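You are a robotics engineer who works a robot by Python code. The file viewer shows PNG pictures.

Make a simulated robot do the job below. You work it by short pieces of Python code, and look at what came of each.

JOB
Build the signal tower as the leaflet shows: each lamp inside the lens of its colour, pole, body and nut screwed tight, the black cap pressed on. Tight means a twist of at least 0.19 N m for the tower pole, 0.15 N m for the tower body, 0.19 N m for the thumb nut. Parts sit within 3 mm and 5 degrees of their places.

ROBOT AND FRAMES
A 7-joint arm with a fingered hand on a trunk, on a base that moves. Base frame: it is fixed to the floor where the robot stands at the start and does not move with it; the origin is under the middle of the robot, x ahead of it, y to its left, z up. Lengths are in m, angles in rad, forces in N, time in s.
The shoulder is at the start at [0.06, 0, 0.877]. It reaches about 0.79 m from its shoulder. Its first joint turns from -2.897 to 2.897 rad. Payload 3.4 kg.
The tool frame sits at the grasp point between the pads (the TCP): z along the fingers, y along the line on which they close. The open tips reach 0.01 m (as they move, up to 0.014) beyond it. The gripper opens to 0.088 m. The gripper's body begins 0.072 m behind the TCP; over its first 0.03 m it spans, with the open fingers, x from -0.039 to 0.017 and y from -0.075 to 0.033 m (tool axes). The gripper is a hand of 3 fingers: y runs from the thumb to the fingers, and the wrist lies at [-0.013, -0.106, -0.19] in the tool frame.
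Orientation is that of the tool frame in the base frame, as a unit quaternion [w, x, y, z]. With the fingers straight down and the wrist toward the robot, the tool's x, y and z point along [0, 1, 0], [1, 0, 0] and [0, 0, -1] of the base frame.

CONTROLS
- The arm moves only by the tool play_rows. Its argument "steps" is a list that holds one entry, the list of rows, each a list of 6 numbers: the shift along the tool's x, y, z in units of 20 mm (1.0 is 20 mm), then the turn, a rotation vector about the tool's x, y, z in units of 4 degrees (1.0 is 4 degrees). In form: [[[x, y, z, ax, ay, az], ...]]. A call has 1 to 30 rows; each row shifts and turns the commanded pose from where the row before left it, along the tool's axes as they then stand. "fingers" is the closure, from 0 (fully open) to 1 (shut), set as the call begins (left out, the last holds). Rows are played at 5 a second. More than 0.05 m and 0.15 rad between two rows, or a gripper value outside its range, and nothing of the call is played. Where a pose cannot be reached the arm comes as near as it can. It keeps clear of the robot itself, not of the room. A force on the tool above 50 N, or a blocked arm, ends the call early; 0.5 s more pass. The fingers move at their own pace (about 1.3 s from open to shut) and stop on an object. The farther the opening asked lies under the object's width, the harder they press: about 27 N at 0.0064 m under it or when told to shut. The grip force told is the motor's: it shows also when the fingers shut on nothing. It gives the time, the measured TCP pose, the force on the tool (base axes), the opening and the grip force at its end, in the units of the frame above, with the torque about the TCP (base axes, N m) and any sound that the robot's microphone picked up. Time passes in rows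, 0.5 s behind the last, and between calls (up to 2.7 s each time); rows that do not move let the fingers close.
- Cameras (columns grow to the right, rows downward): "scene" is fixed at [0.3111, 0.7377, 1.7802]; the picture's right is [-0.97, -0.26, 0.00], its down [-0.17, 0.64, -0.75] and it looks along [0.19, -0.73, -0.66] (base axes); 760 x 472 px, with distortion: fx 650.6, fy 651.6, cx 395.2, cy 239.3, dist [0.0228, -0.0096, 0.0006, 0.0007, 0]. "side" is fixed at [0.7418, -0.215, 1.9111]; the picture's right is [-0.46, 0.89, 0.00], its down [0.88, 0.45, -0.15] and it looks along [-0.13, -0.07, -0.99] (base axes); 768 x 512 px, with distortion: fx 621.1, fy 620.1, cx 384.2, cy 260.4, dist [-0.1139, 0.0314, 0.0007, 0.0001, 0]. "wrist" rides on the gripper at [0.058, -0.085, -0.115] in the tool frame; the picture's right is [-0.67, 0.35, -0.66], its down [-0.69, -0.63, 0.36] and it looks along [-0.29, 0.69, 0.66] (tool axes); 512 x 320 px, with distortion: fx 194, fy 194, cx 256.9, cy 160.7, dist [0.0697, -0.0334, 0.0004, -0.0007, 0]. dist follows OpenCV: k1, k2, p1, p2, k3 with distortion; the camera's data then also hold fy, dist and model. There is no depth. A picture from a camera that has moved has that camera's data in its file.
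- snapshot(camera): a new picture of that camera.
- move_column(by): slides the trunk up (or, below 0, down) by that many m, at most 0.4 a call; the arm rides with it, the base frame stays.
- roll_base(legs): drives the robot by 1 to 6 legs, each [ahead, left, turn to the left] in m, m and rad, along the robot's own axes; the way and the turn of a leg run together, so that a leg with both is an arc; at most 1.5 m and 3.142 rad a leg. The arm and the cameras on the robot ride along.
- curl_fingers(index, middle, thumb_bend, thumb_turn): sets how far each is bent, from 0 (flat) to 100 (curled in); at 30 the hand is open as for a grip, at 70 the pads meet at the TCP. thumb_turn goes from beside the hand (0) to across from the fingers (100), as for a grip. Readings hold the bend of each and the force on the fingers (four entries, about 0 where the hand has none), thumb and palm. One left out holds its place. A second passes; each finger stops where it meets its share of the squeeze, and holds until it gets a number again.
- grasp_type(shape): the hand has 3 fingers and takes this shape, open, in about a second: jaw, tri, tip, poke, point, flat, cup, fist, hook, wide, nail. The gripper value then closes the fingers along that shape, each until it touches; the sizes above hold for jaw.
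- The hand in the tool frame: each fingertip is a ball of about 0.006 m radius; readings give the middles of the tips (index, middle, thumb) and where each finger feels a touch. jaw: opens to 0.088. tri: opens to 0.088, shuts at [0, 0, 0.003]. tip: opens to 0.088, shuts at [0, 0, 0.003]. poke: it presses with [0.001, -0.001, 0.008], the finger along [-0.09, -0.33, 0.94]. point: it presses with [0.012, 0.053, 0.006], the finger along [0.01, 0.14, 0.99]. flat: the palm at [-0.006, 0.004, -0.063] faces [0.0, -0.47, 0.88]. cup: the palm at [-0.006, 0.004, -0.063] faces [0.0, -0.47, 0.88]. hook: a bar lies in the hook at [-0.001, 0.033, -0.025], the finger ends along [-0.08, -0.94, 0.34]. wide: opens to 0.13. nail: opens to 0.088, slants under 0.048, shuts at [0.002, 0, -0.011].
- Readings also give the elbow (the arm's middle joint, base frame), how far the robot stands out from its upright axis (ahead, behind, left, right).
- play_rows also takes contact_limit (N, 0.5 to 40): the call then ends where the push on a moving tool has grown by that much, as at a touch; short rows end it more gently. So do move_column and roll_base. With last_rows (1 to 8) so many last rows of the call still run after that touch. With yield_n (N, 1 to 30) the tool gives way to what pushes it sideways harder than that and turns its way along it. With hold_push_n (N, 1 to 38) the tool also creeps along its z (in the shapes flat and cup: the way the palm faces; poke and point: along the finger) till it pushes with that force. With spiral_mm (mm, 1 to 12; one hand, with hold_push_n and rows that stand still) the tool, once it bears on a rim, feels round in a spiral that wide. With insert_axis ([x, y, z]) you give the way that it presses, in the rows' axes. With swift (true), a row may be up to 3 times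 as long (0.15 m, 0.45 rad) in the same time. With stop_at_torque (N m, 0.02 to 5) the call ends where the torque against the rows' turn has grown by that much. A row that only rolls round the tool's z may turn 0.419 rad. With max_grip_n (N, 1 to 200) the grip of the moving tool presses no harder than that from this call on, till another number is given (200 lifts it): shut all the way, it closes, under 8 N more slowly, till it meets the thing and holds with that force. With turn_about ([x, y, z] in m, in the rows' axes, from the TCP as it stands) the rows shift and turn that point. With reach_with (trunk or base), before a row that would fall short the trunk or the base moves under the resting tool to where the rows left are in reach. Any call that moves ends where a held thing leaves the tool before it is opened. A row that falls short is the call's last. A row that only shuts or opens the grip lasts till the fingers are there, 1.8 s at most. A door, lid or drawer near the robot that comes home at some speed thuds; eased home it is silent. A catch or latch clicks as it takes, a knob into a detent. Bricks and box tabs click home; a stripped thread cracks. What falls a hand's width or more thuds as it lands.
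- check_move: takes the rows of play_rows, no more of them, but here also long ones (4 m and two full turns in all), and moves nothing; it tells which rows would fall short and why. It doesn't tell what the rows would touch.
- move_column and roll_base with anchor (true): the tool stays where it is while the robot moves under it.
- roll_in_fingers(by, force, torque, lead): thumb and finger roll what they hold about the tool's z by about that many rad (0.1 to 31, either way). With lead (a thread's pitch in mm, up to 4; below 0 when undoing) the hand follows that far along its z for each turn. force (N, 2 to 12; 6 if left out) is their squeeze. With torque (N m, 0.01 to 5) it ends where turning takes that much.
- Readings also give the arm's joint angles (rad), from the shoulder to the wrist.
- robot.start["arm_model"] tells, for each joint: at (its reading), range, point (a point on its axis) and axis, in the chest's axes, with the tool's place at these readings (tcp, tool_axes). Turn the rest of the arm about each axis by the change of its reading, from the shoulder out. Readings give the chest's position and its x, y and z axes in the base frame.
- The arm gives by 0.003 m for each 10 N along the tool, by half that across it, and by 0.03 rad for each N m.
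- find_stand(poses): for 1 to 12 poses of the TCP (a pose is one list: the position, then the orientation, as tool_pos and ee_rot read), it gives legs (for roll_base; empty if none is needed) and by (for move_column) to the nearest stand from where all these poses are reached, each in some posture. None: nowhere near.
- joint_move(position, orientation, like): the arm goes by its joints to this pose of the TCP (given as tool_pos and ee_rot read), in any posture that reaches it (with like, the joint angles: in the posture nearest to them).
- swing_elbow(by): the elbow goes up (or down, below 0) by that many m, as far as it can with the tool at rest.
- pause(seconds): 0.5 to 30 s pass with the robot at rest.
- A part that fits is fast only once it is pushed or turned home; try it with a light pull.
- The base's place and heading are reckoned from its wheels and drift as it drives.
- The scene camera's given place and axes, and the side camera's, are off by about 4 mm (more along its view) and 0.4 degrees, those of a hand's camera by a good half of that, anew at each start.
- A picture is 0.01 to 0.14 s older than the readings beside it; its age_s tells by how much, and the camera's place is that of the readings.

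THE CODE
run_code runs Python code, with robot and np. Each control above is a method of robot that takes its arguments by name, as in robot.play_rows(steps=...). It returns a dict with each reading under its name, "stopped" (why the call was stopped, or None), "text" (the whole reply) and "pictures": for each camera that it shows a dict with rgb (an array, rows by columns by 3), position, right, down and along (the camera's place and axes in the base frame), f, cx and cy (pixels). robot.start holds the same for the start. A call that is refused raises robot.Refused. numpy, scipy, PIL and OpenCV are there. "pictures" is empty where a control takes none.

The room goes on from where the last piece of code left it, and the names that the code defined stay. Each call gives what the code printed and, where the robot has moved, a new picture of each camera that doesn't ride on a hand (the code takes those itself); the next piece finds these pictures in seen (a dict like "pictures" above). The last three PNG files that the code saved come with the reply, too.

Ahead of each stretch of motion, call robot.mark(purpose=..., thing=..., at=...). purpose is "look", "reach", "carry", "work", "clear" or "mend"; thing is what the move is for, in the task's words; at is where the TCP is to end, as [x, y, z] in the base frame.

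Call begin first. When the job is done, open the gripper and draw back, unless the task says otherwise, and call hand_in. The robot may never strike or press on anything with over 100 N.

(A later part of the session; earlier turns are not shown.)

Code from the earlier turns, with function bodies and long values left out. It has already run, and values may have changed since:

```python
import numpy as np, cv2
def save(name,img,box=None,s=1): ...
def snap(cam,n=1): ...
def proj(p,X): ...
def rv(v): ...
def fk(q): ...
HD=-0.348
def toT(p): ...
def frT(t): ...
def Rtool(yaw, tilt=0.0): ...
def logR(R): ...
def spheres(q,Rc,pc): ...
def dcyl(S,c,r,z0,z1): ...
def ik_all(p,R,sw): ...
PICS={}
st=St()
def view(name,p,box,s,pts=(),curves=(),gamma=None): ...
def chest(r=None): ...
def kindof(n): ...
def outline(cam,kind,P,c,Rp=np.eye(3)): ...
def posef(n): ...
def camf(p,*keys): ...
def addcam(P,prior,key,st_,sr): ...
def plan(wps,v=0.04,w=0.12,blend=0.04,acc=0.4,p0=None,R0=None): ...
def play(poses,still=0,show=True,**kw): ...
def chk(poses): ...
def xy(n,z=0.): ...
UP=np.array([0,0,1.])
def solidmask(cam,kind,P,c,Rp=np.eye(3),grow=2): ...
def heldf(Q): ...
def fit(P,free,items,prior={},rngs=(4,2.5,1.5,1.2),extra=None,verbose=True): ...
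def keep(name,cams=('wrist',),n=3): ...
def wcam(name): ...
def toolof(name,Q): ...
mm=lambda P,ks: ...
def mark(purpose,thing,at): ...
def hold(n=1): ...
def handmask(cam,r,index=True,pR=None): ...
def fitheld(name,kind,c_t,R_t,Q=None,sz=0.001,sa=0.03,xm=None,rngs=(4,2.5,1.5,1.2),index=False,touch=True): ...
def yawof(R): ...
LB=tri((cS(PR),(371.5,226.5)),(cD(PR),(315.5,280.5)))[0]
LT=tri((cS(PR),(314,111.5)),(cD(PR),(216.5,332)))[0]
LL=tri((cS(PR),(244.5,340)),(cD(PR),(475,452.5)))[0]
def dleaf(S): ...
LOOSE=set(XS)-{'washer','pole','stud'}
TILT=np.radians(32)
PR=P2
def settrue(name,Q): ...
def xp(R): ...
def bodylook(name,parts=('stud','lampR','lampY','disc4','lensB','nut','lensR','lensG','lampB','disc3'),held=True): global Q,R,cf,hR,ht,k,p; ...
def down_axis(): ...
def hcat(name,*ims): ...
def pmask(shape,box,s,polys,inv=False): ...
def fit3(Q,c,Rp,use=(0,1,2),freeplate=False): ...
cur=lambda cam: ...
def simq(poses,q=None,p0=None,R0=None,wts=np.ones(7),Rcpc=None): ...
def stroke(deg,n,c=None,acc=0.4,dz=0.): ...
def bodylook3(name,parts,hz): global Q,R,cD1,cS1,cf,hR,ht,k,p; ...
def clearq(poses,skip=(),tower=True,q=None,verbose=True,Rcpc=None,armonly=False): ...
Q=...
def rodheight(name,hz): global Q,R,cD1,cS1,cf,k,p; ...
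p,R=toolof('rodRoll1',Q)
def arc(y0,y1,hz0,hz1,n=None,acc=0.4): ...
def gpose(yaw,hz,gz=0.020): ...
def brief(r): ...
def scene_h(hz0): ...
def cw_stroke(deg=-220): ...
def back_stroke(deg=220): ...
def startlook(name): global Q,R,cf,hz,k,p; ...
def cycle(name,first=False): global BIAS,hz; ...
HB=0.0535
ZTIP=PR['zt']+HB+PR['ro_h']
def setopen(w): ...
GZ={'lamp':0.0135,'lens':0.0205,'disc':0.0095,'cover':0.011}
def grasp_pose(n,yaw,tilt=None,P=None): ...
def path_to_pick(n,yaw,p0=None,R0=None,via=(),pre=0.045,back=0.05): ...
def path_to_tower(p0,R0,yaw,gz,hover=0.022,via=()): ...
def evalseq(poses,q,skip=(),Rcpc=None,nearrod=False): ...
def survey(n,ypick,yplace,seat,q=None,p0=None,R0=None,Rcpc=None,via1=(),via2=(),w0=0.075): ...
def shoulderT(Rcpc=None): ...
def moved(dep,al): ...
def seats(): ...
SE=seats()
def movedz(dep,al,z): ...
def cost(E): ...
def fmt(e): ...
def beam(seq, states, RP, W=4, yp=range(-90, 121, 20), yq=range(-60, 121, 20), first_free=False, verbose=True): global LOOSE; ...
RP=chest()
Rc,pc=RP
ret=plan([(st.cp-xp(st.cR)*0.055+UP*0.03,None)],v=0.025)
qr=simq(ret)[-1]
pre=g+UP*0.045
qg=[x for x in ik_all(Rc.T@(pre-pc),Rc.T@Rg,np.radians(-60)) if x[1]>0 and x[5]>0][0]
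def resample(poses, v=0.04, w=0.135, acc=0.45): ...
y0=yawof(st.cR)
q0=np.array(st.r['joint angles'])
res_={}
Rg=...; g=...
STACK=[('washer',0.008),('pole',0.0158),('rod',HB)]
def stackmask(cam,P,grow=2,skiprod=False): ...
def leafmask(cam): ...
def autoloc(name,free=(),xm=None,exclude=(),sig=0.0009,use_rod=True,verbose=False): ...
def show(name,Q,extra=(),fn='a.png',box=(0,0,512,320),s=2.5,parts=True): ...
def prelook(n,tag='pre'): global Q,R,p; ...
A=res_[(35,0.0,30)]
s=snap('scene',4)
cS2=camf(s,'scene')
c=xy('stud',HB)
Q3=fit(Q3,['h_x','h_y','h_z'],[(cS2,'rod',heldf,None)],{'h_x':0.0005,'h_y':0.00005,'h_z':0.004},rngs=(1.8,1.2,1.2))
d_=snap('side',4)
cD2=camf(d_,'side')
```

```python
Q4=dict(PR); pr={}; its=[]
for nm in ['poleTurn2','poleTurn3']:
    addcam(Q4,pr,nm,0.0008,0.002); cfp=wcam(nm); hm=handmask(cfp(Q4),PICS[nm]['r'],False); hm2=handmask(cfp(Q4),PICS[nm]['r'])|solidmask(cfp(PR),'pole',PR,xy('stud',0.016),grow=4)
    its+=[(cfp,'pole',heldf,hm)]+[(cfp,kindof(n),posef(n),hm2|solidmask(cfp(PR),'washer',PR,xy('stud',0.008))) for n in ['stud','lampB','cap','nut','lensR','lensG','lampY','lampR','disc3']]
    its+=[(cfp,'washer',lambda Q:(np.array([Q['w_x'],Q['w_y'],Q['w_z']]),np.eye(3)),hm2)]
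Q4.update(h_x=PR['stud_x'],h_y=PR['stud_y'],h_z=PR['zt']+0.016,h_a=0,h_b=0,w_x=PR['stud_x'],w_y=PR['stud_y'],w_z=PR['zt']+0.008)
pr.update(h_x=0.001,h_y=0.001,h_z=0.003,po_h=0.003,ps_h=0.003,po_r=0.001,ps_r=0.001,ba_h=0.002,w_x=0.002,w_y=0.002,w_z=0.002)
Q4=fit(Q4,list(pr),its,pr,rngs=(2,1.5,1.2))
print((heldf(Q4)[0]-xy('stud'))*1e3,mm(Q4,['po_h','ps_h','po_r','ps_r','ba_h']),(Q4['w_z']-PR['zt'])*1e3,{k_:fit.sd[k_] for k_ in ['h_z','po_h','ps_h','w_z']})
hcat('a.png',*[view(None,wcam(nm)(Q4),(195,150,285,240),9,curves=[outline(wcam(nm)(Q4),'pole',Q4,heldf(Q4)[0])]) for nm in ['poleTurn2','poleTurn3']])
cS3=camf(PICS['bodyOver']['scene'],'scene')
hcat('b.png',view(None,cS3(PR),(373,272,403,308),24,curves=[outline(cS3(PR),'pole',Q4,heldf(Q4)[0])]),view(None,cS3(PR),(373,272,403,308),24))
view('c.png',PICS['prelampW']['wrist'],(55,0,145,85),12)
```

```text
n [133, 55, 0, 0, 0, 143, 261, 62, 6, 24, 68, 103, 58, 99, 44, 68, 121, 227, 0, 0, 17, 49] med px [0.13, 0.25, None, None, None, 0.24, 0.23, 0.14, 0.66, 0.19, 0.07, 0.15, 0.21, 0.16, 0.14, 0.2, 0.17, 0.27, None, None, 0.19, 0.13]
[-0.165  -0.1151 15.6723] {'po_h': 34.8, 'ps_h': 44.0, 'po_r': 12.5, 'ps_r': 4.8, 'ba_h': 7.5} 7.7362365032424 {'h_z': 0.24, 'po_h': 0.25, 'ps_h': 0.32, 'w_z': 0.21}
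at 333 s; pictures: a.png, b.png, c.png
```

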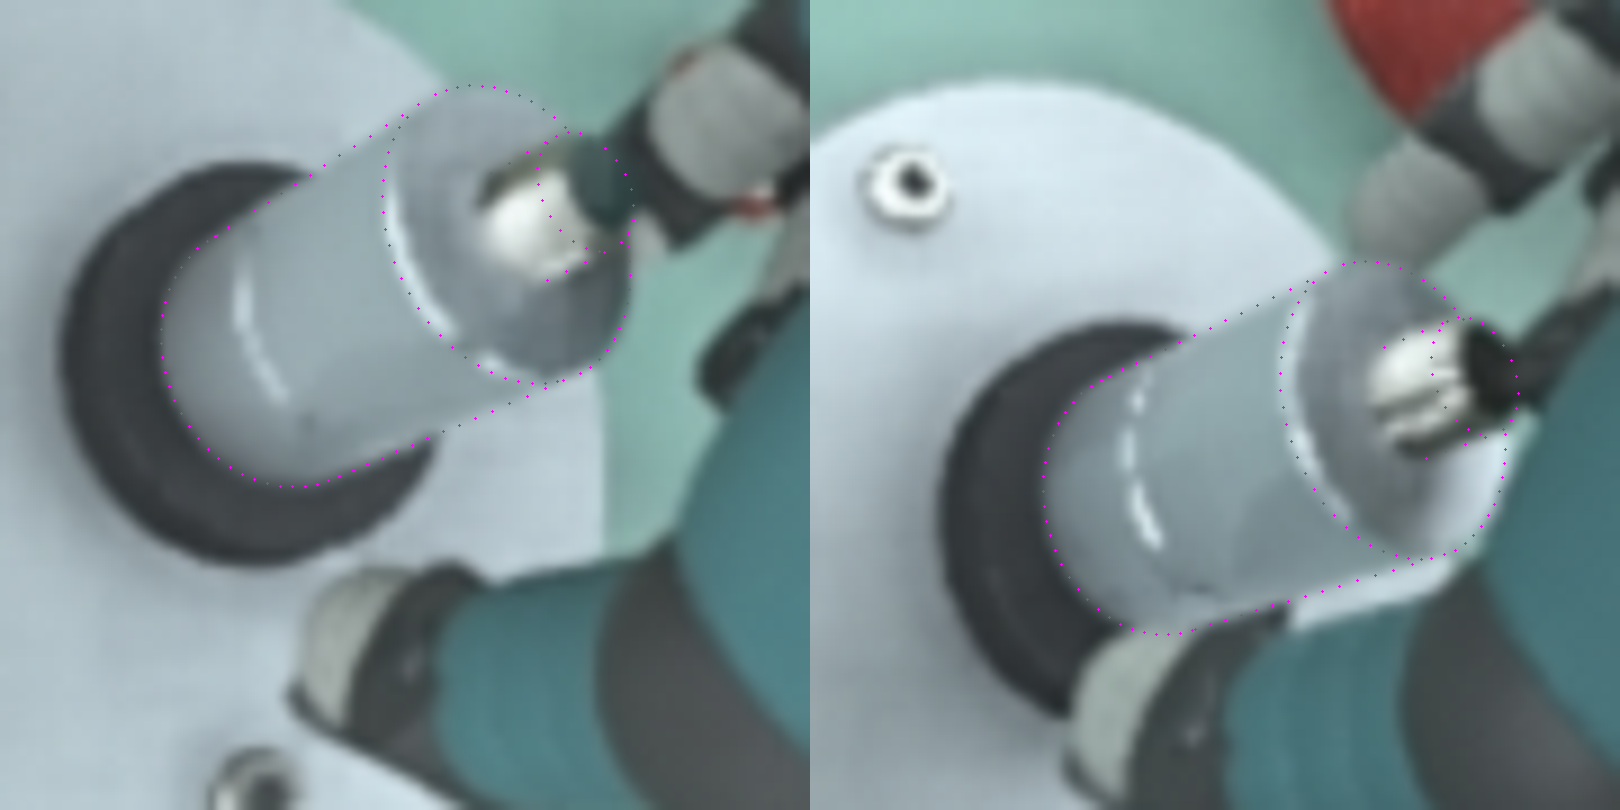

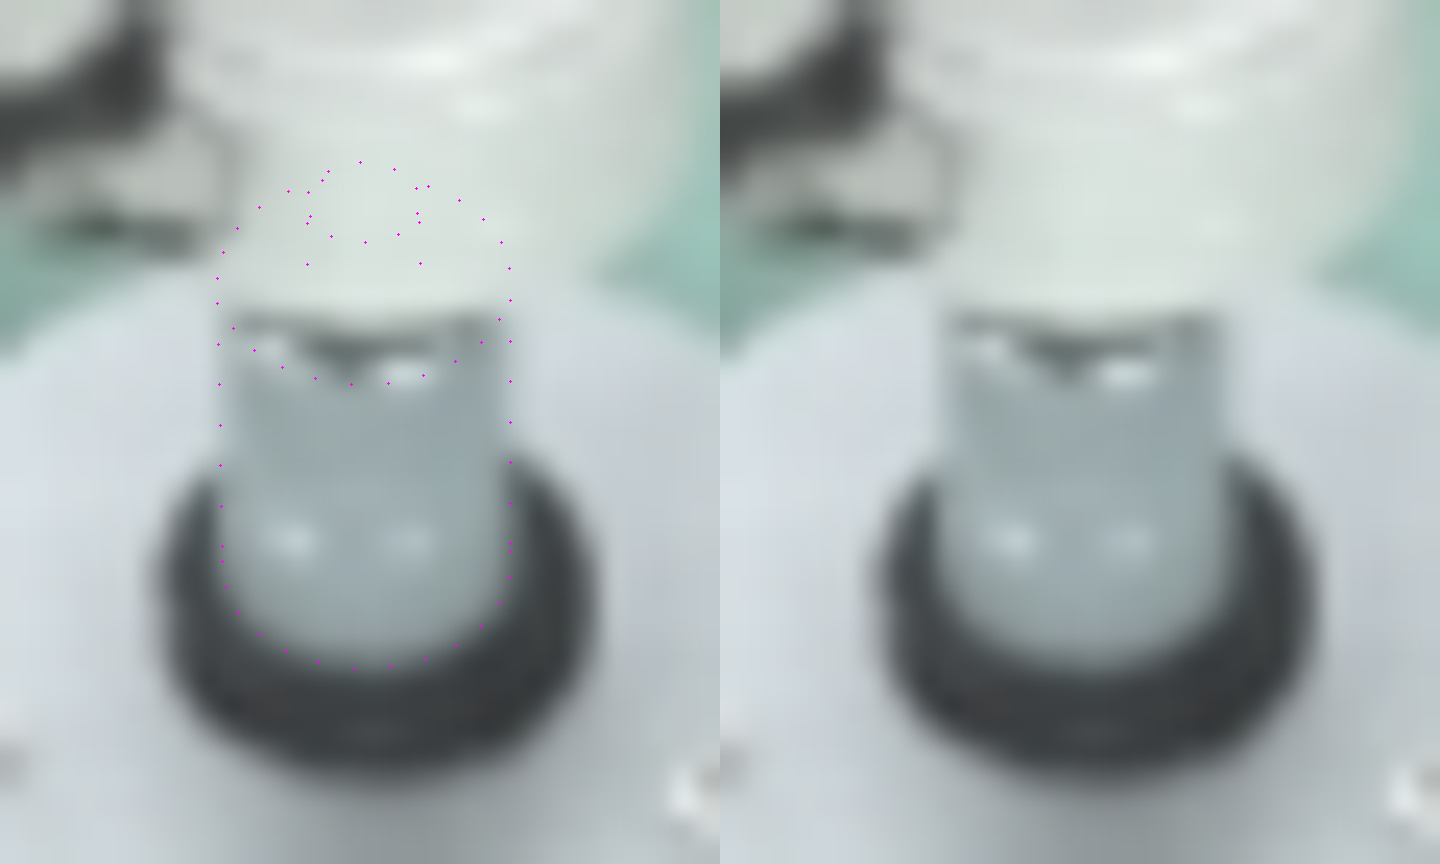

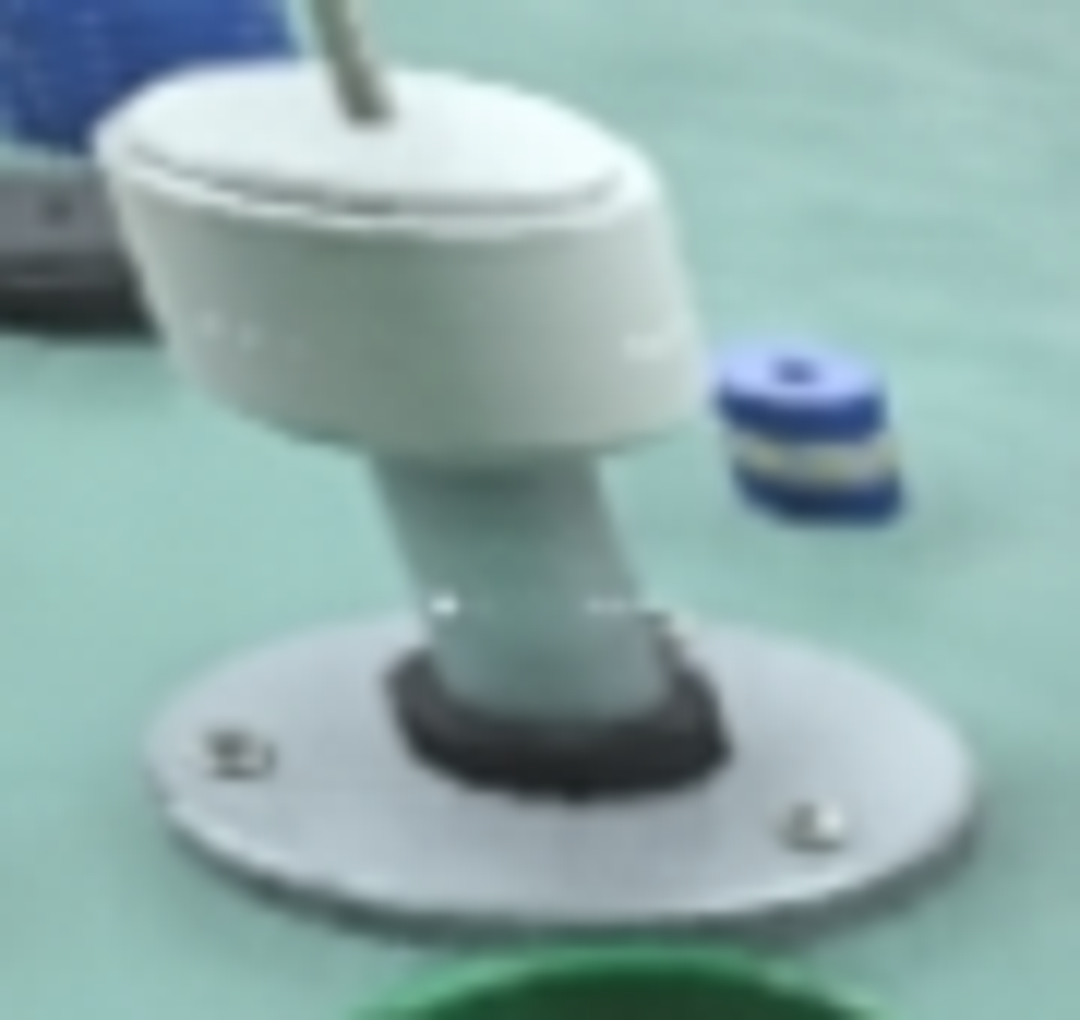

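```python
import inspect, time
names=['snap','save','view','hcat','show','proj','ray','onz','tri','toT','frT','Rtool','yawof','xp','xy','pose','upd','brief','mark','plan','resample','line','hold','play','chk','sync','settrue','down_axis','upright','stroke','keep','wcam','toolof','camf','fit','measure','outline','cyls','kindof','toph','posef','heldf','locate','autoloc','prelook','fitheld','handmask','solidmask','stackmask','fk','ik_all','swivel','simq','chest','spheres','setopen','clearq','evalseq','fmt','beam','moved','movedz','shoulderT','grasp_pose','path_to_pick','path_to_tower']
ok=prelook('lampW'); print(ok)
save('b.png',snap('scene')['rgb'],s=1.7); save('c.png',snap('side')['rgb'],s=1.7)
print(st.r['text'])
g,Rg=grasp_pose('lampW',30); print(g,st.cp)
```

```text
fit {'lampW': (39, 0.28), 'lensW': (178, 0.37), 'lensY': (8, 0.24), 'lampR': (49, 0.19), 'cover': (12, 0.54), 'disc3': (102, 0.1), 'lensR': (123, 0.27), 'disc2': (69, 0.11), 'lensG': (166, 0.23), 'stud': (47, 0.26)}
  lampW shift mm [0. 0. 0.]
true-cmd [-0.  0.  0.] [-0.1  0.1 -0.1]
True
time_s: 333.2
tool_pos: [0.4773, -0.5209, 0.8404]
ee_rot: [-0.211, 0.618, 0.736, 0.177]
contact_force: [0.0, -0.1, -0.6]
moment: [0.03, 0.01, 0.01]
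grip_width: 0.0753
grip_force: 0.1
shape: tip
bend: [35.0, 93.0, 36.0, 98.0]
finger forces: [0.0, 0.0, 0.0, 0.0, 0.0, 0.0]
fingertips: [[0.0005, 0.0426, 0.0026], [-0.0074, -0.0037, -0.0406], [0.0007, -0.0451, 0.0031]]
joint angles: [1.641, 1.41, 1.351, 1.812, -0.627, 0.988, -0.56]
elbow: [0.1038, -0.5509, 1.0676]
joints allow a turn about the tool's z of: [3.491, -1.571]
trunk travel left (down, up): [-0.505, 0.085]
robot x, y, heading: [0.1255, -0.2855, -0.358]
stands out: [0.471, 0.278, 0.277, 0.333]
chest position: [0.125, -0.2812, 1.0341]
chest axes: [[0.9366, -0.3504, 0.0004], [0.3504, 0.9366, 0.0002], [-0.0005, 0.0, 1.0]]
[ 0.4791 -0.523   0.795 ] [ 0.4764 -0.5216  0.8409]
at 333 s; pictures: a.png, b.png, c.png
```

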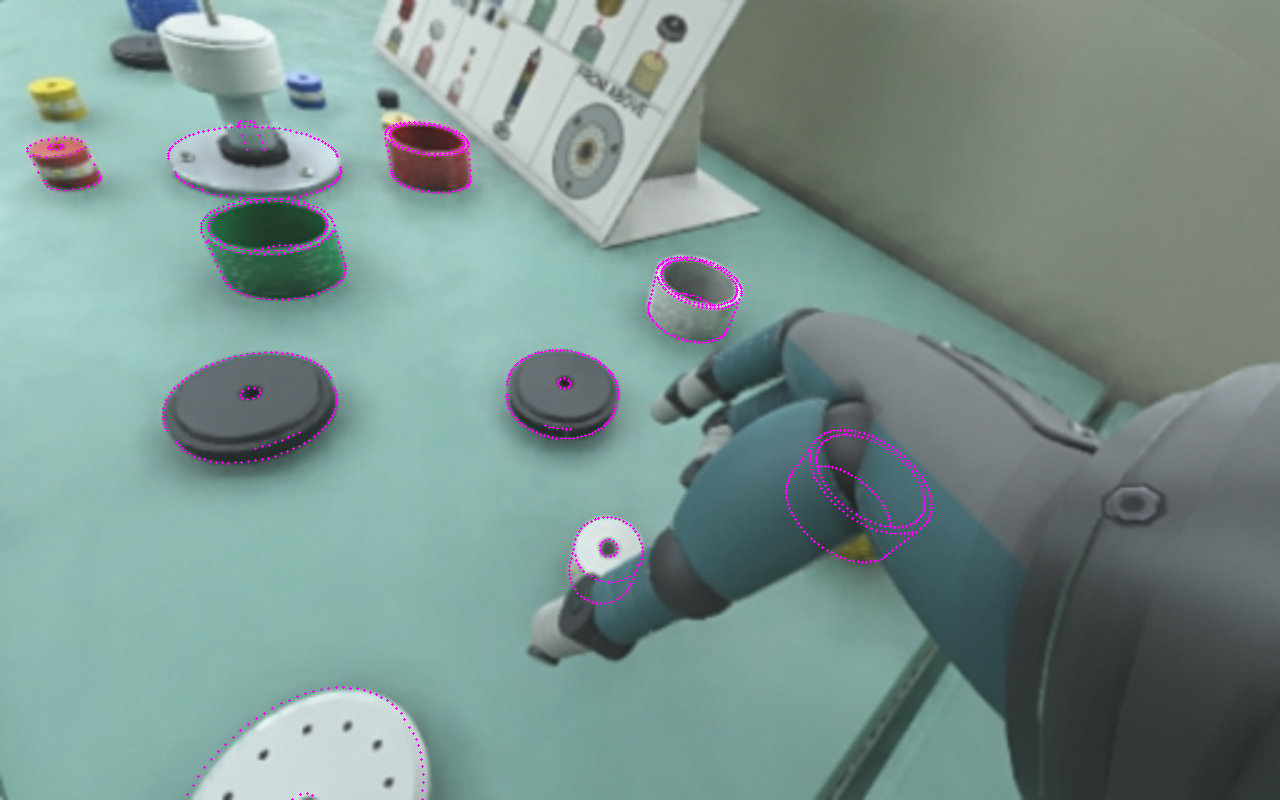

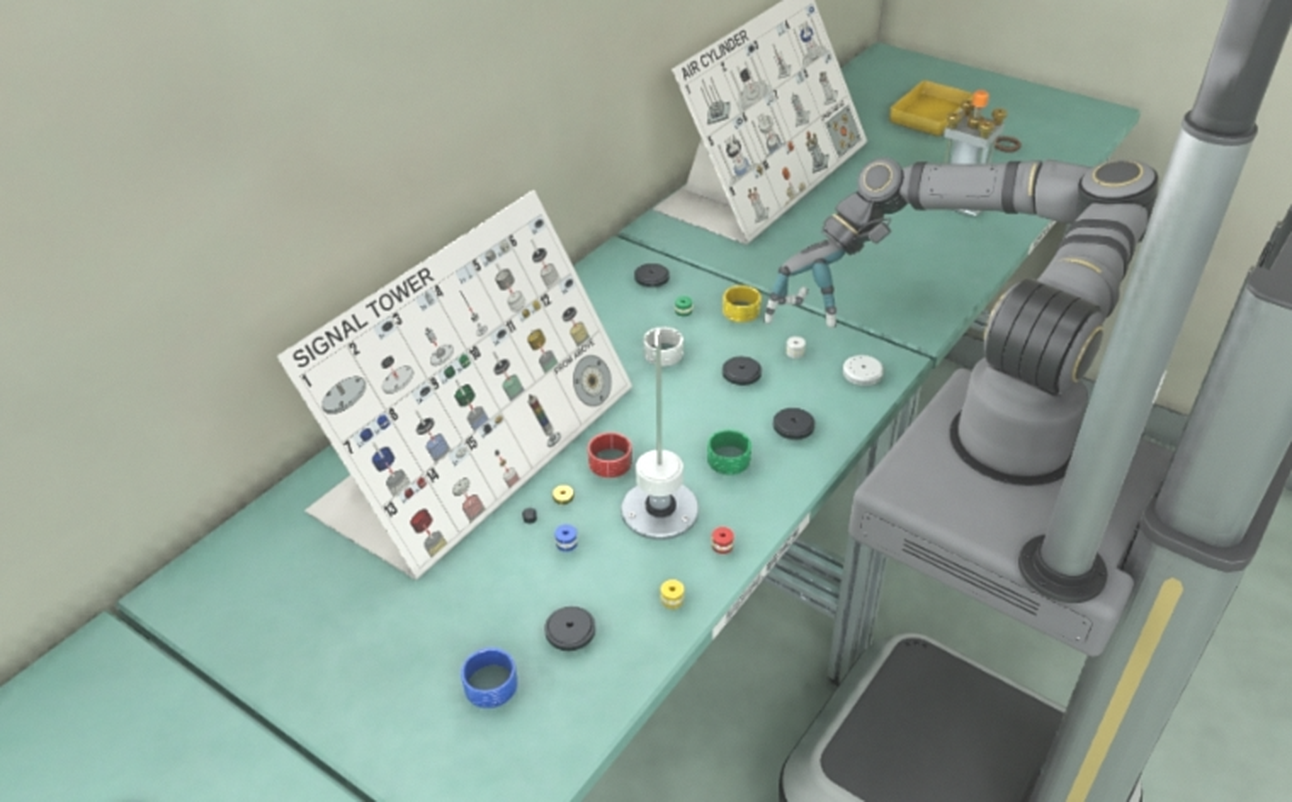

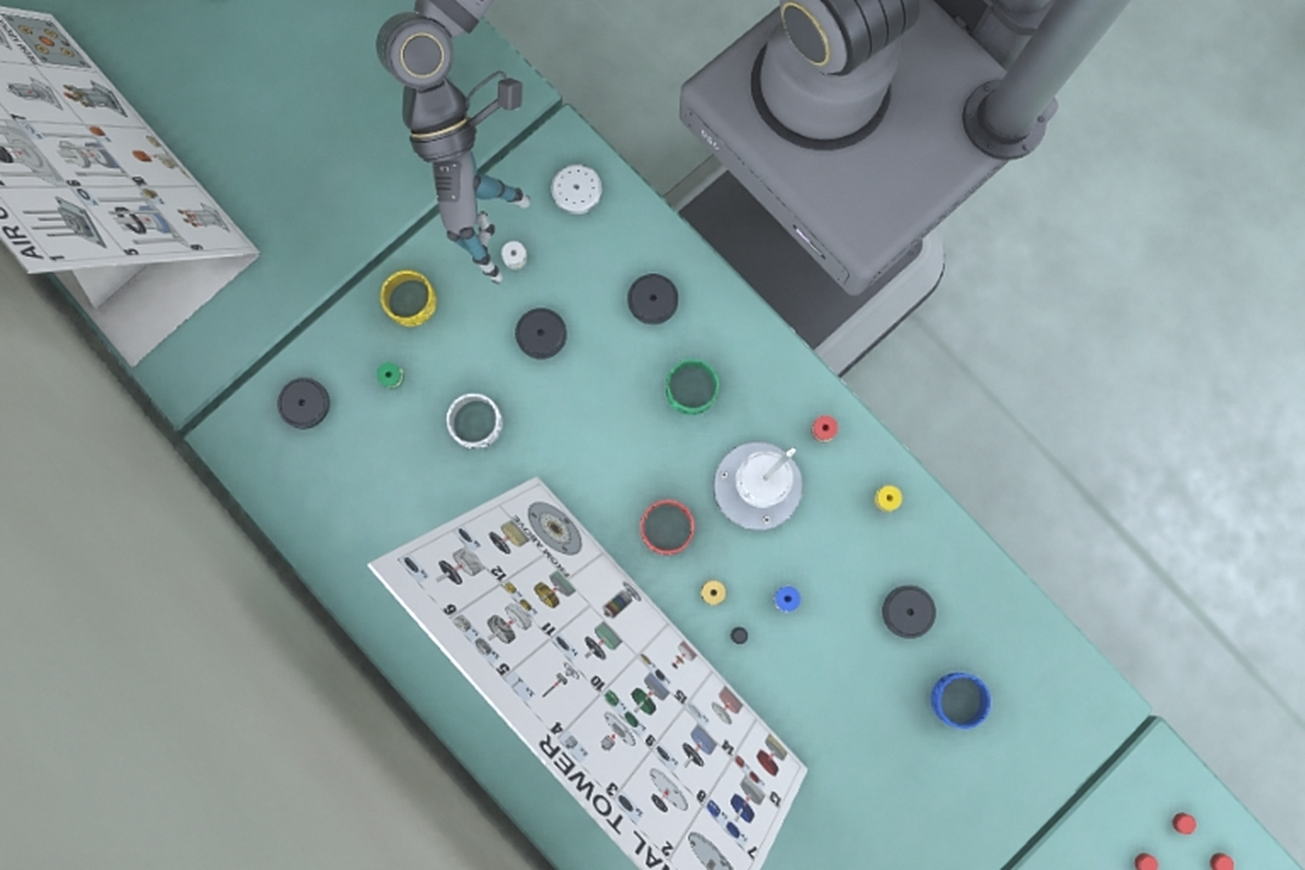

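```python
g,Rg=grasp_pose('lampW',30)
mark('reach','white lamp',g)
P_=plan([(g+UP*0.02,Rg),(g,Rg)],v=0.012,acc=0.4)
print(len(P_)); 
r=play(P_,fingers=0.5)
keep('lowLampW',n=2); Q=autoloc('lowLampW',free=['lampW'],verbose=True); show('lowLampW',Q)
p,R=toolof('lowLampW',Q); c=posef('lampW')(Q)[0]; print('lamp in tool',np.round(R.T@(c+UP*GZ['lamp']-p)*1e3,1),'moved',np.round((c-xy('lampW'))*1e3,1))
```

```text
6
stopped: None
time_s 334.8; tool_pos [0.4786, -0.5247, 0.7943]; ee_rot [-0.211, 0.619, 0.735, 0.178]; contact_force [-1.0, 0.4, -0.7]; moment [-0.01, -0.01, 0.0]; grip_width 0.0433; grip_force 0.0; finger forces [0.0, 0.0, 0.1, 0.0, 0.1, 0.0]; fingertips [[-0.0001, 0.0279, 0.004], [-0.0074, -0.0037, -0.0406], [-0.0002, -0.0297, 0.0022]]; joint angles [1.602, 1.484, 1.269, 1.763, -0.67, 0.944, -0.616]; elbow [0.118, -0.556, 1.0397]
  * joints allow a turn about the tool's z of : [3.665, -1.571]
rows 6 meas-cmd mm [-0.5 -1.7 -0.7] mrad [ 1.  -0.3 -4.8]
  fit {'lampW': (36, 0.23), 'lensW': (179, 0.44), 'disc1': (59, 0.32), 'lampR': (27, 0.27), 'lampY': (23, 0.24), 'lampG': (41, 0.31), 'cover': (25, 0.58), 'disc3': (119, 0.16), 'lensR': (128, 0.26), 'disc2': (78, 0.1), 'lensG': (167, 0.33), 'stud': (33, 0.3)}
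lamp in tool [ 2.5 -0.8  1.1] moved [-0.2  0.4  0. ]
at 335 s; pictures: scene, side, a.png
```

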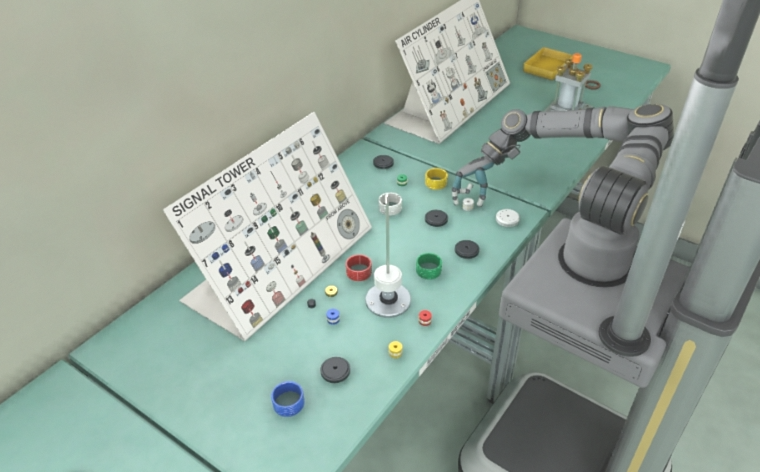

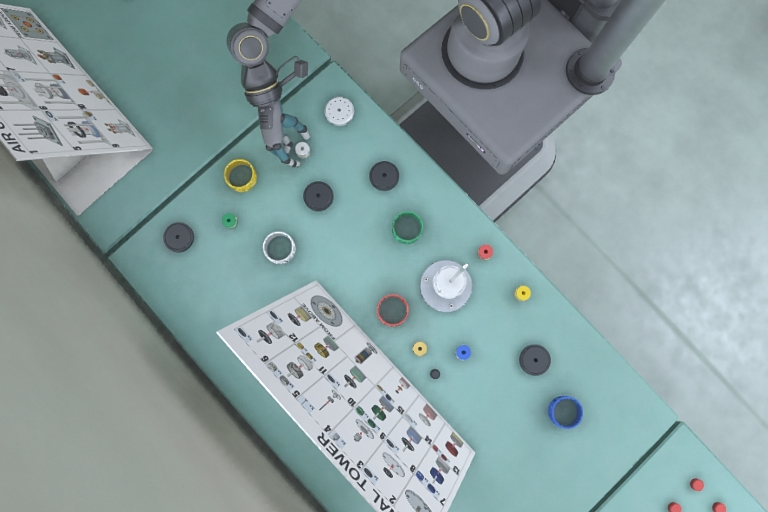

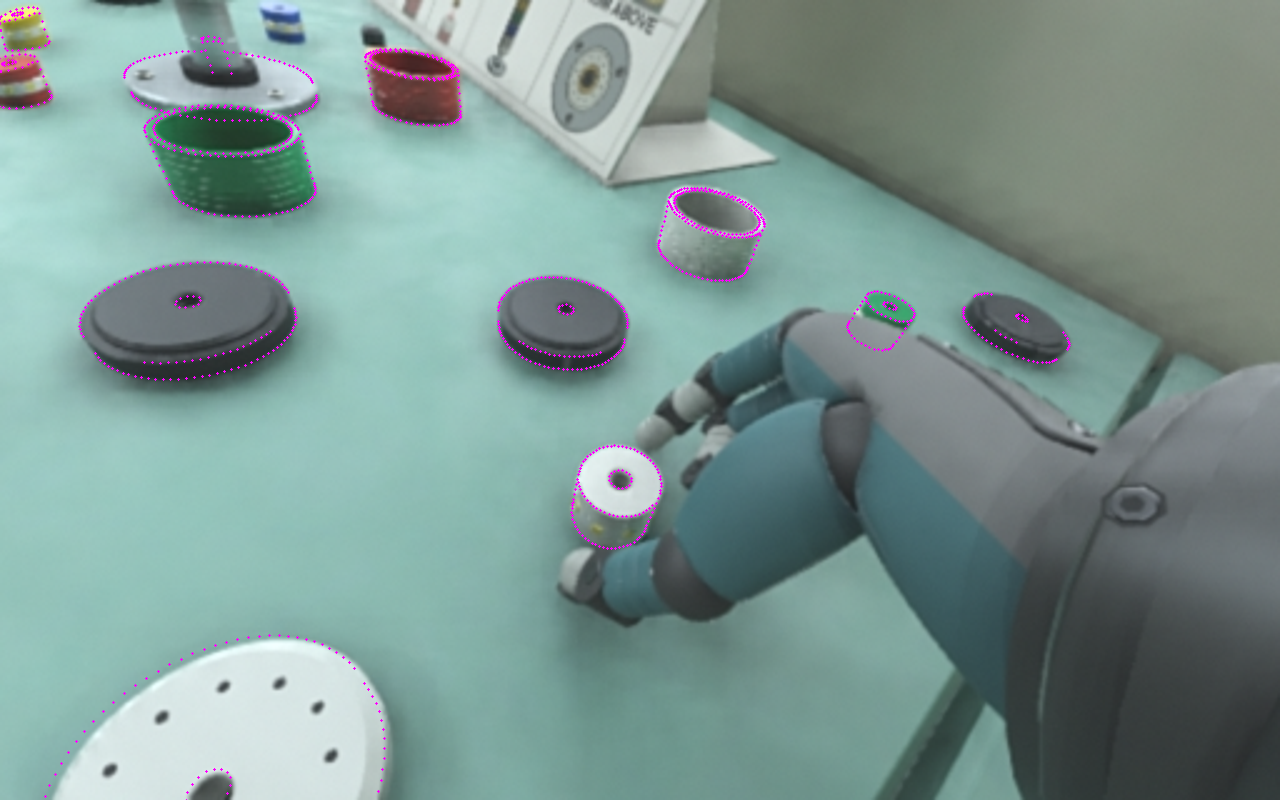

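```python
settrue('lowLampW',Q); PR['lampW_x'],PR['lampW_y']=(Q['lampW_x']+PR['lampW_x'])/2,(Q['lampW_y']+PR['lampW_y'])/2
g,Rg=grasp_pose('lampW',30)
r=play([(g,st.cR)],still=3,fingers=1.0,max_grip_n=15)
print(r.get('touch'))
keep('gLampW',n=2); Q=autoloc('gLampW',exclude=['lampW'],verbose=True); p,R=toolof('gLampW',Q)
ht,hR=fitheld('gLampW','lamp',R.T@(xy('lampW')-p),R.T,Q=Q,sz=0.0005,index=True)
show('gLampW',Q,extra=[outline(wcam('gLampW')(Q),'lamp',Q,p+R@ht,R@hR)],box=(170,110,330,260),s=6)
```

```text
true-cmd [-0.4 -0.7 -0.4] [ 1.9 -0.6 -4.3]
stopped: None
time_s 336.1; tool_pos [0.4786, -0.5246, 0.7945]; ee_rot [-0.211, 0.618, 0.736, 0.177]; contact_force [0.3, 0.2, -1.0]; moment [0.02, 0.01, 0.0]; grip_width 0.0204; grip_force 14.9; finger forces [5.3, 0.0, 0.0, 0.0, 5.5, 0.0]; fingertips [[-0.0003, 0.0145, 0.003], [-0.0074, -0.0037, -0.0406], [0.0006, -0.0192, 0.0029]]; joint angles [1.602, 1.482, 1.269, 1.765, -0.67, 0.944, -0.614]; elbow [0.118, -0.556, 1.0397]
  * mean force : [0.06, 0.02, 0.23]
  * touch : [[-0.0002, 0.0113, 0.0038], None, [0.001, -0.016, 0.0034]]
  * joints allow a turn about the tool's z of : [3.665, -1.571]
rows 4 meas-cmd mm [-0.4 -1.8 -0.5] mrad [-2.2  0.8  2.6]
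[[-0.0002, 0.0113, 0.0038], None, [0.001, -0.016, 0.0034]]
  fit {'lensW': (180, 0.41), 'disc1': (59, 0.19), 'lampR': (27, 0.39), 'lampY': (22, 0.15), 'lampG': (37, 0.32), 'cover': (22, 0.66), 'disc3': (119, 0.13), 'lensR': (126, 0.35), 'disc2': (76, 0.11), 'lensG': (166, 0.3), 'stud': (33, 0.35)}
n [63] med px [0.14]
held in tool mm [-4.7 -2.3 12.7] tilt mrad 6 0 {'h_x': 0.47, 'h_y': 0.32, 'h_z': 0.41, 'h_a': 16.66, 'h_b': 17.93}
at 336 s; pictures: scene, side, a.png
```

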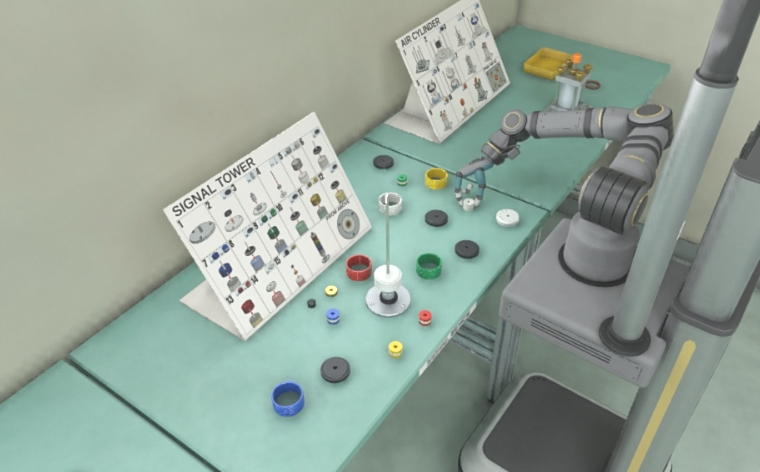

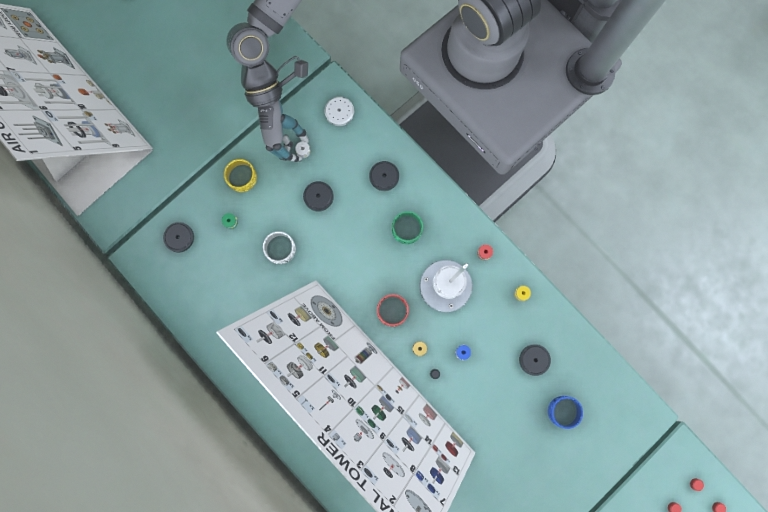

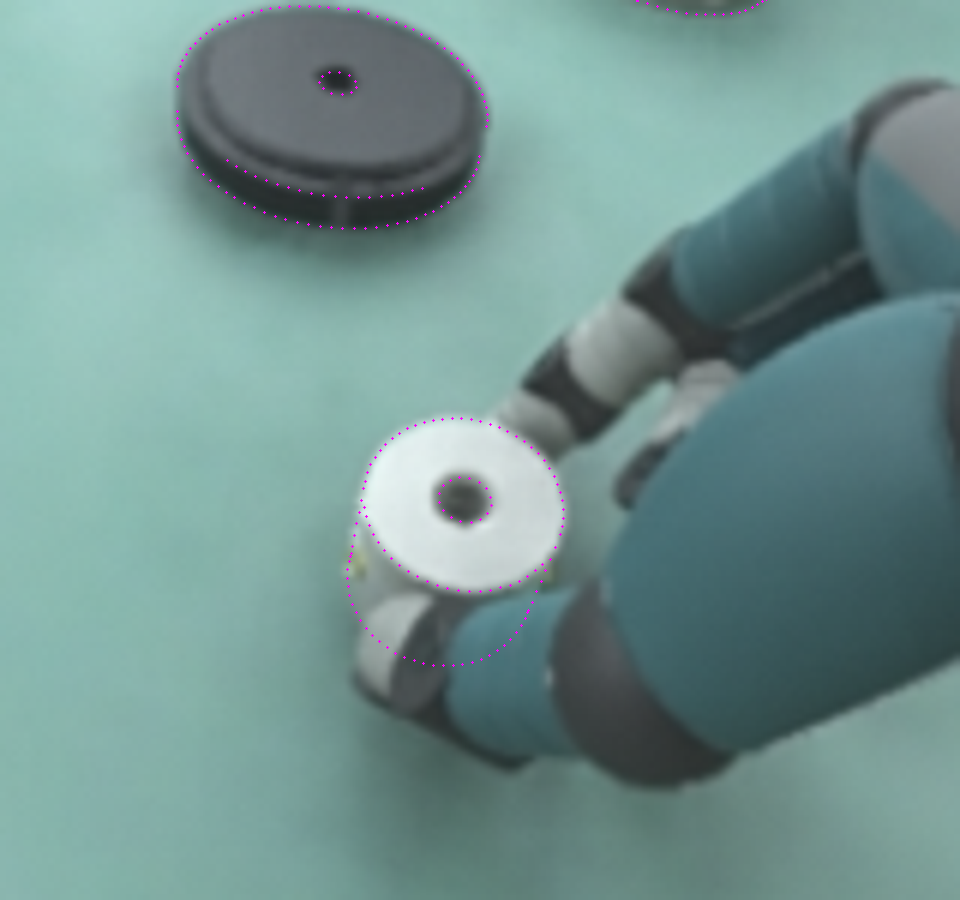

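```python
settrue('gLampW',Q)
def over_rod(ht,Rp,hover,c=None):
    c=xy('stud')[:2] if c is None else c
    return np.r_[c,ZTIP+hover]-Rp@ht
def carry_path(ht,yaw,hover=0.012,via=(),hR_=None):
    Rp=Rtool(HD+np.radians(yaw),TILT)
    if hR_ is not None: Rp=rv(np.cross(Rp@hR_[:,2],UP))@Rp
    h=over_rod(ht,Rp,hover); d=st.cp-h; d[2]=0; d/=np.linalg.norm(d)
    return plan([(st.cp+UP*0.05,st.cR)]+list(via)+[(h+UP*0.028+d*0.065,Rp),(h+UP*0.028,Rp),(h,Rp)],v=0.04,w=0.125,blend=0.035)
B=carry_path(ht,60); setopen(0.025); print(len(B)); qs=clearq(B,skip=('lampW',)); 
if chk(B):
    mark('carry','white lamp',np.r_[B[-1][0][:2],PR['zt']+SE['lampW']+GZ['lamp']])
    r=play(B); LOOSE.discard('lampW'); print(r.get('touch'))
    keep('oLampW',cams=('wrist','side','scene'),n=3); save('a.png',PICS['oLampW']['wrist']['rgb'],s=2.5)
```

```text
true-cmd [-0.2 -0.9 -0.2] [-1.  -0.4  0.4]
15
n 15 err 0 lim 0.60(j4) step 0.13 q [ 0.74  0.93  1.71  1.61 -0.33  1.06 -0.05] sw -63 | trod 20(r14,s6), lensY 45(r0,s3), disc2 48(r0,s0), cover 55(r0,s6)
every row is in reach
stopped: None
time_s 340.3; tool_pos [0.5852, -0.1678, 1.0816]; ee_rot [-0.251, 0.406, 0.871, 0.115]; contact_force [-0.2, -0.2, -0.7]; moment [-0.03, 0.01, -0.01]; grip_width 0.0185; grip_force 14.8; finger forces [13.2, 0.0, 0.0, 0.1, 13.5, 0.1]; fingertips [[-0.0003, 0.0145, 0.003], [-0.0069, -0.0024, -0.0485], [0.0013, -0.0176, 0.0018]]; joint angles [0.745, 0.944, 1.705, 1.634, -0.342, 1.042, -0.052]; elbow [0.3039, -0.4722, 1.1913]
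  * touch : [[0.0002, 0.0112, 0.0034], None, [0.0014, -0.0131, 0.0029]]
  * joints allow a turn about the tool's z of : [2.094, -1.571]
rows 15 meas-cmd mm [-0.3  0.8 -2.1] mrad [-1.5  3.3  0.2]
[[0.0002, 0.0112, 0.0034], None, [0.0014, -0.0131, 0.0029]]
at 340 s; pictures: scene, side, a.png
```

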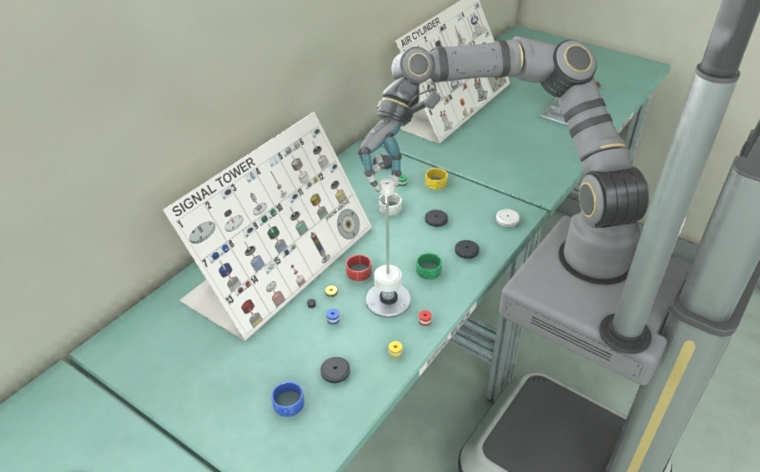

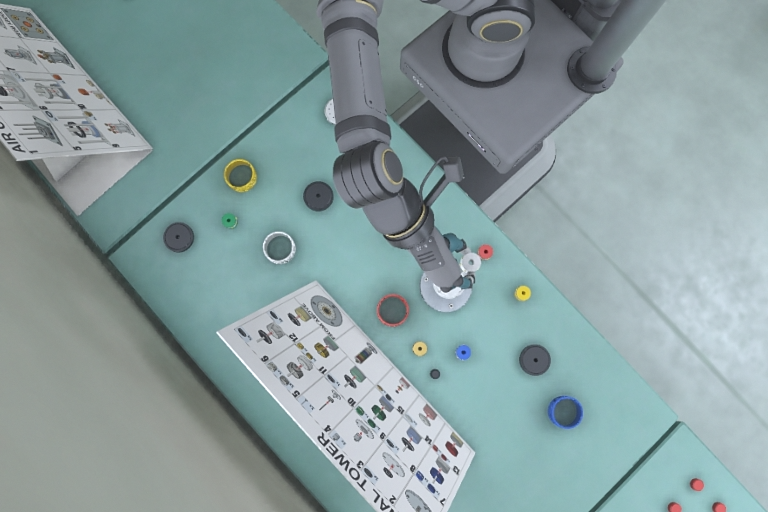

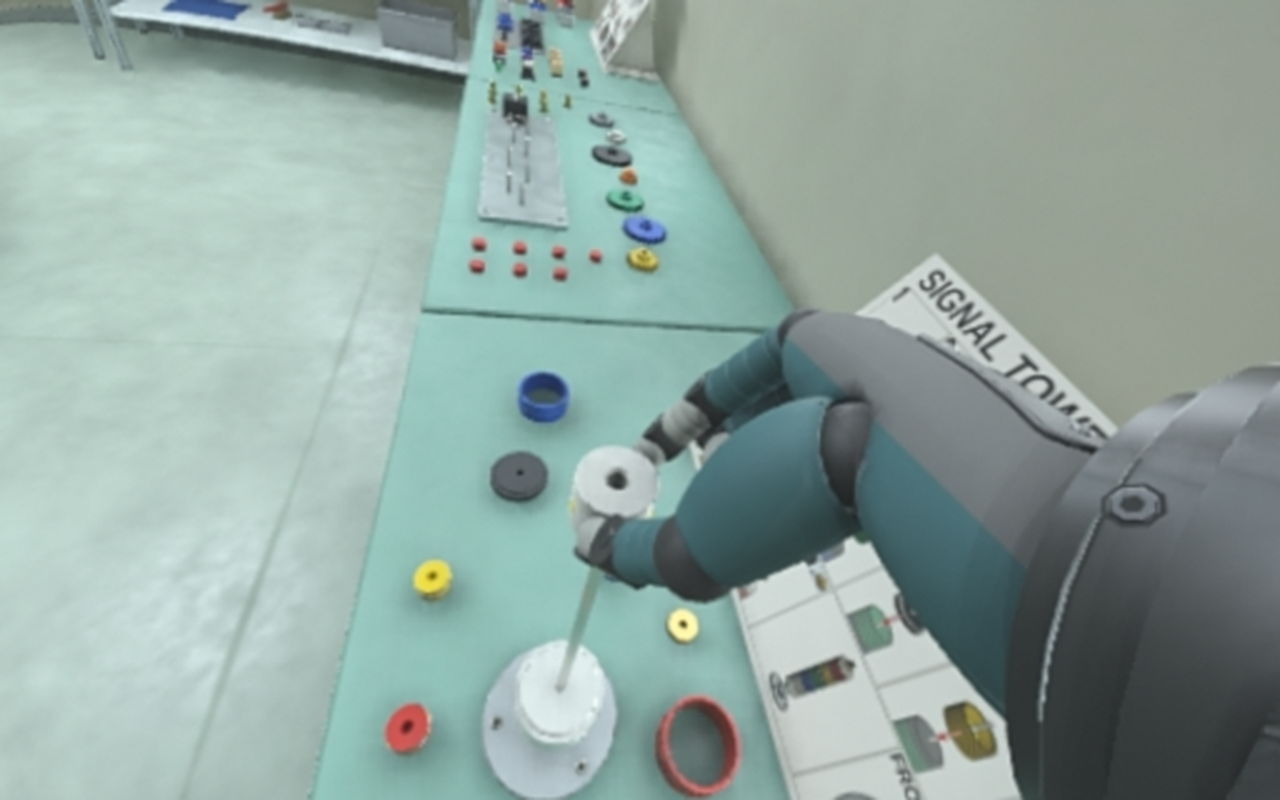

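```python
PR.setdefault('tw_a',0.); PR.setdefault('tw_b',0.)
def rodf(Q): return np.array([Q['stud_x'],Q['stud_y'],Q['zt']+HB]),rv(np.array([Q['tw_a'],Q['tw_b'],0]))
name='oLampW'
cam0=wcam(name)(PR); p,R=toolof(name,PR)
hm=solidmask(cam0,'lamp',PR,p+R@ht,R@hR,grow=4)
Q=autoloc(name,xm=hm,verbose=True); p,R=toolof(name,Q); print('true-cmd',np.round((p-st.cp)*1e3,1))
ht2,hR2=fitheld(name,'lamp',ht,hR,Q=Q,sz=0.001,index=True)
cw=wcam(name)(Q); cs=camf(PICS[name]['side'],'side')(Q); cc=camf(PICS[name]['scene'],'scene')(Q)
c=p+R@ht2; print('held bottom - tip',np.round((c-np.r_[xy('stud')[:2],ZTIP])*1e3,1))
def zoom(cam,X,half,s,curves):
    u,v=proj(cam,X)[0]; box=(int(u-half),int(v-half),int(u+half),int(v+half)); return view(None,cam,box,s,curves=curves)
ims=[]
for cam,half,s in ((cw,60,5),(cs,30,10),(cc,30,10)):
    ims.append(zoom(cam,c-UP*(0.02 if cam is cw else 0.0),half,s,[outline(cam,'lamp',Q,c,R@hR2),outline(cam,'rod',Q,*rodf(Q))]))
hcat('a.png',*ims)
ims=[zoom(cam,c-UP*(0.02 if cam is cw else 0.0),half,s,[]) for cam,half,s in ((cw,60,5),(cs,30,10),(cc,30,10))]
hcat('b.png',*ims)
```

```text
fit {'nut': (26, 0.24), 'lampR': (35, 0.22), 'lampY': (40, 0.2), 'disc4': (54, 0.1), 'lensR': (87, 0.17), 'stud': (50, 0.21)}
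true-cmd [-1.3  1.  -2.2]
n [59] med px [0.18]
held in tool mm [-3.8 -1.1 13.5] tilt mrad 11 12 {'h_x': 0.41, 'h_y': 0.53, 'h_z': 0.64, 'h_a': 20.26, 'h_b': 16.71}
held bottom - tip [-1.2  2.7  9.6]
at 340 s; pictures: a.png, b.png
```

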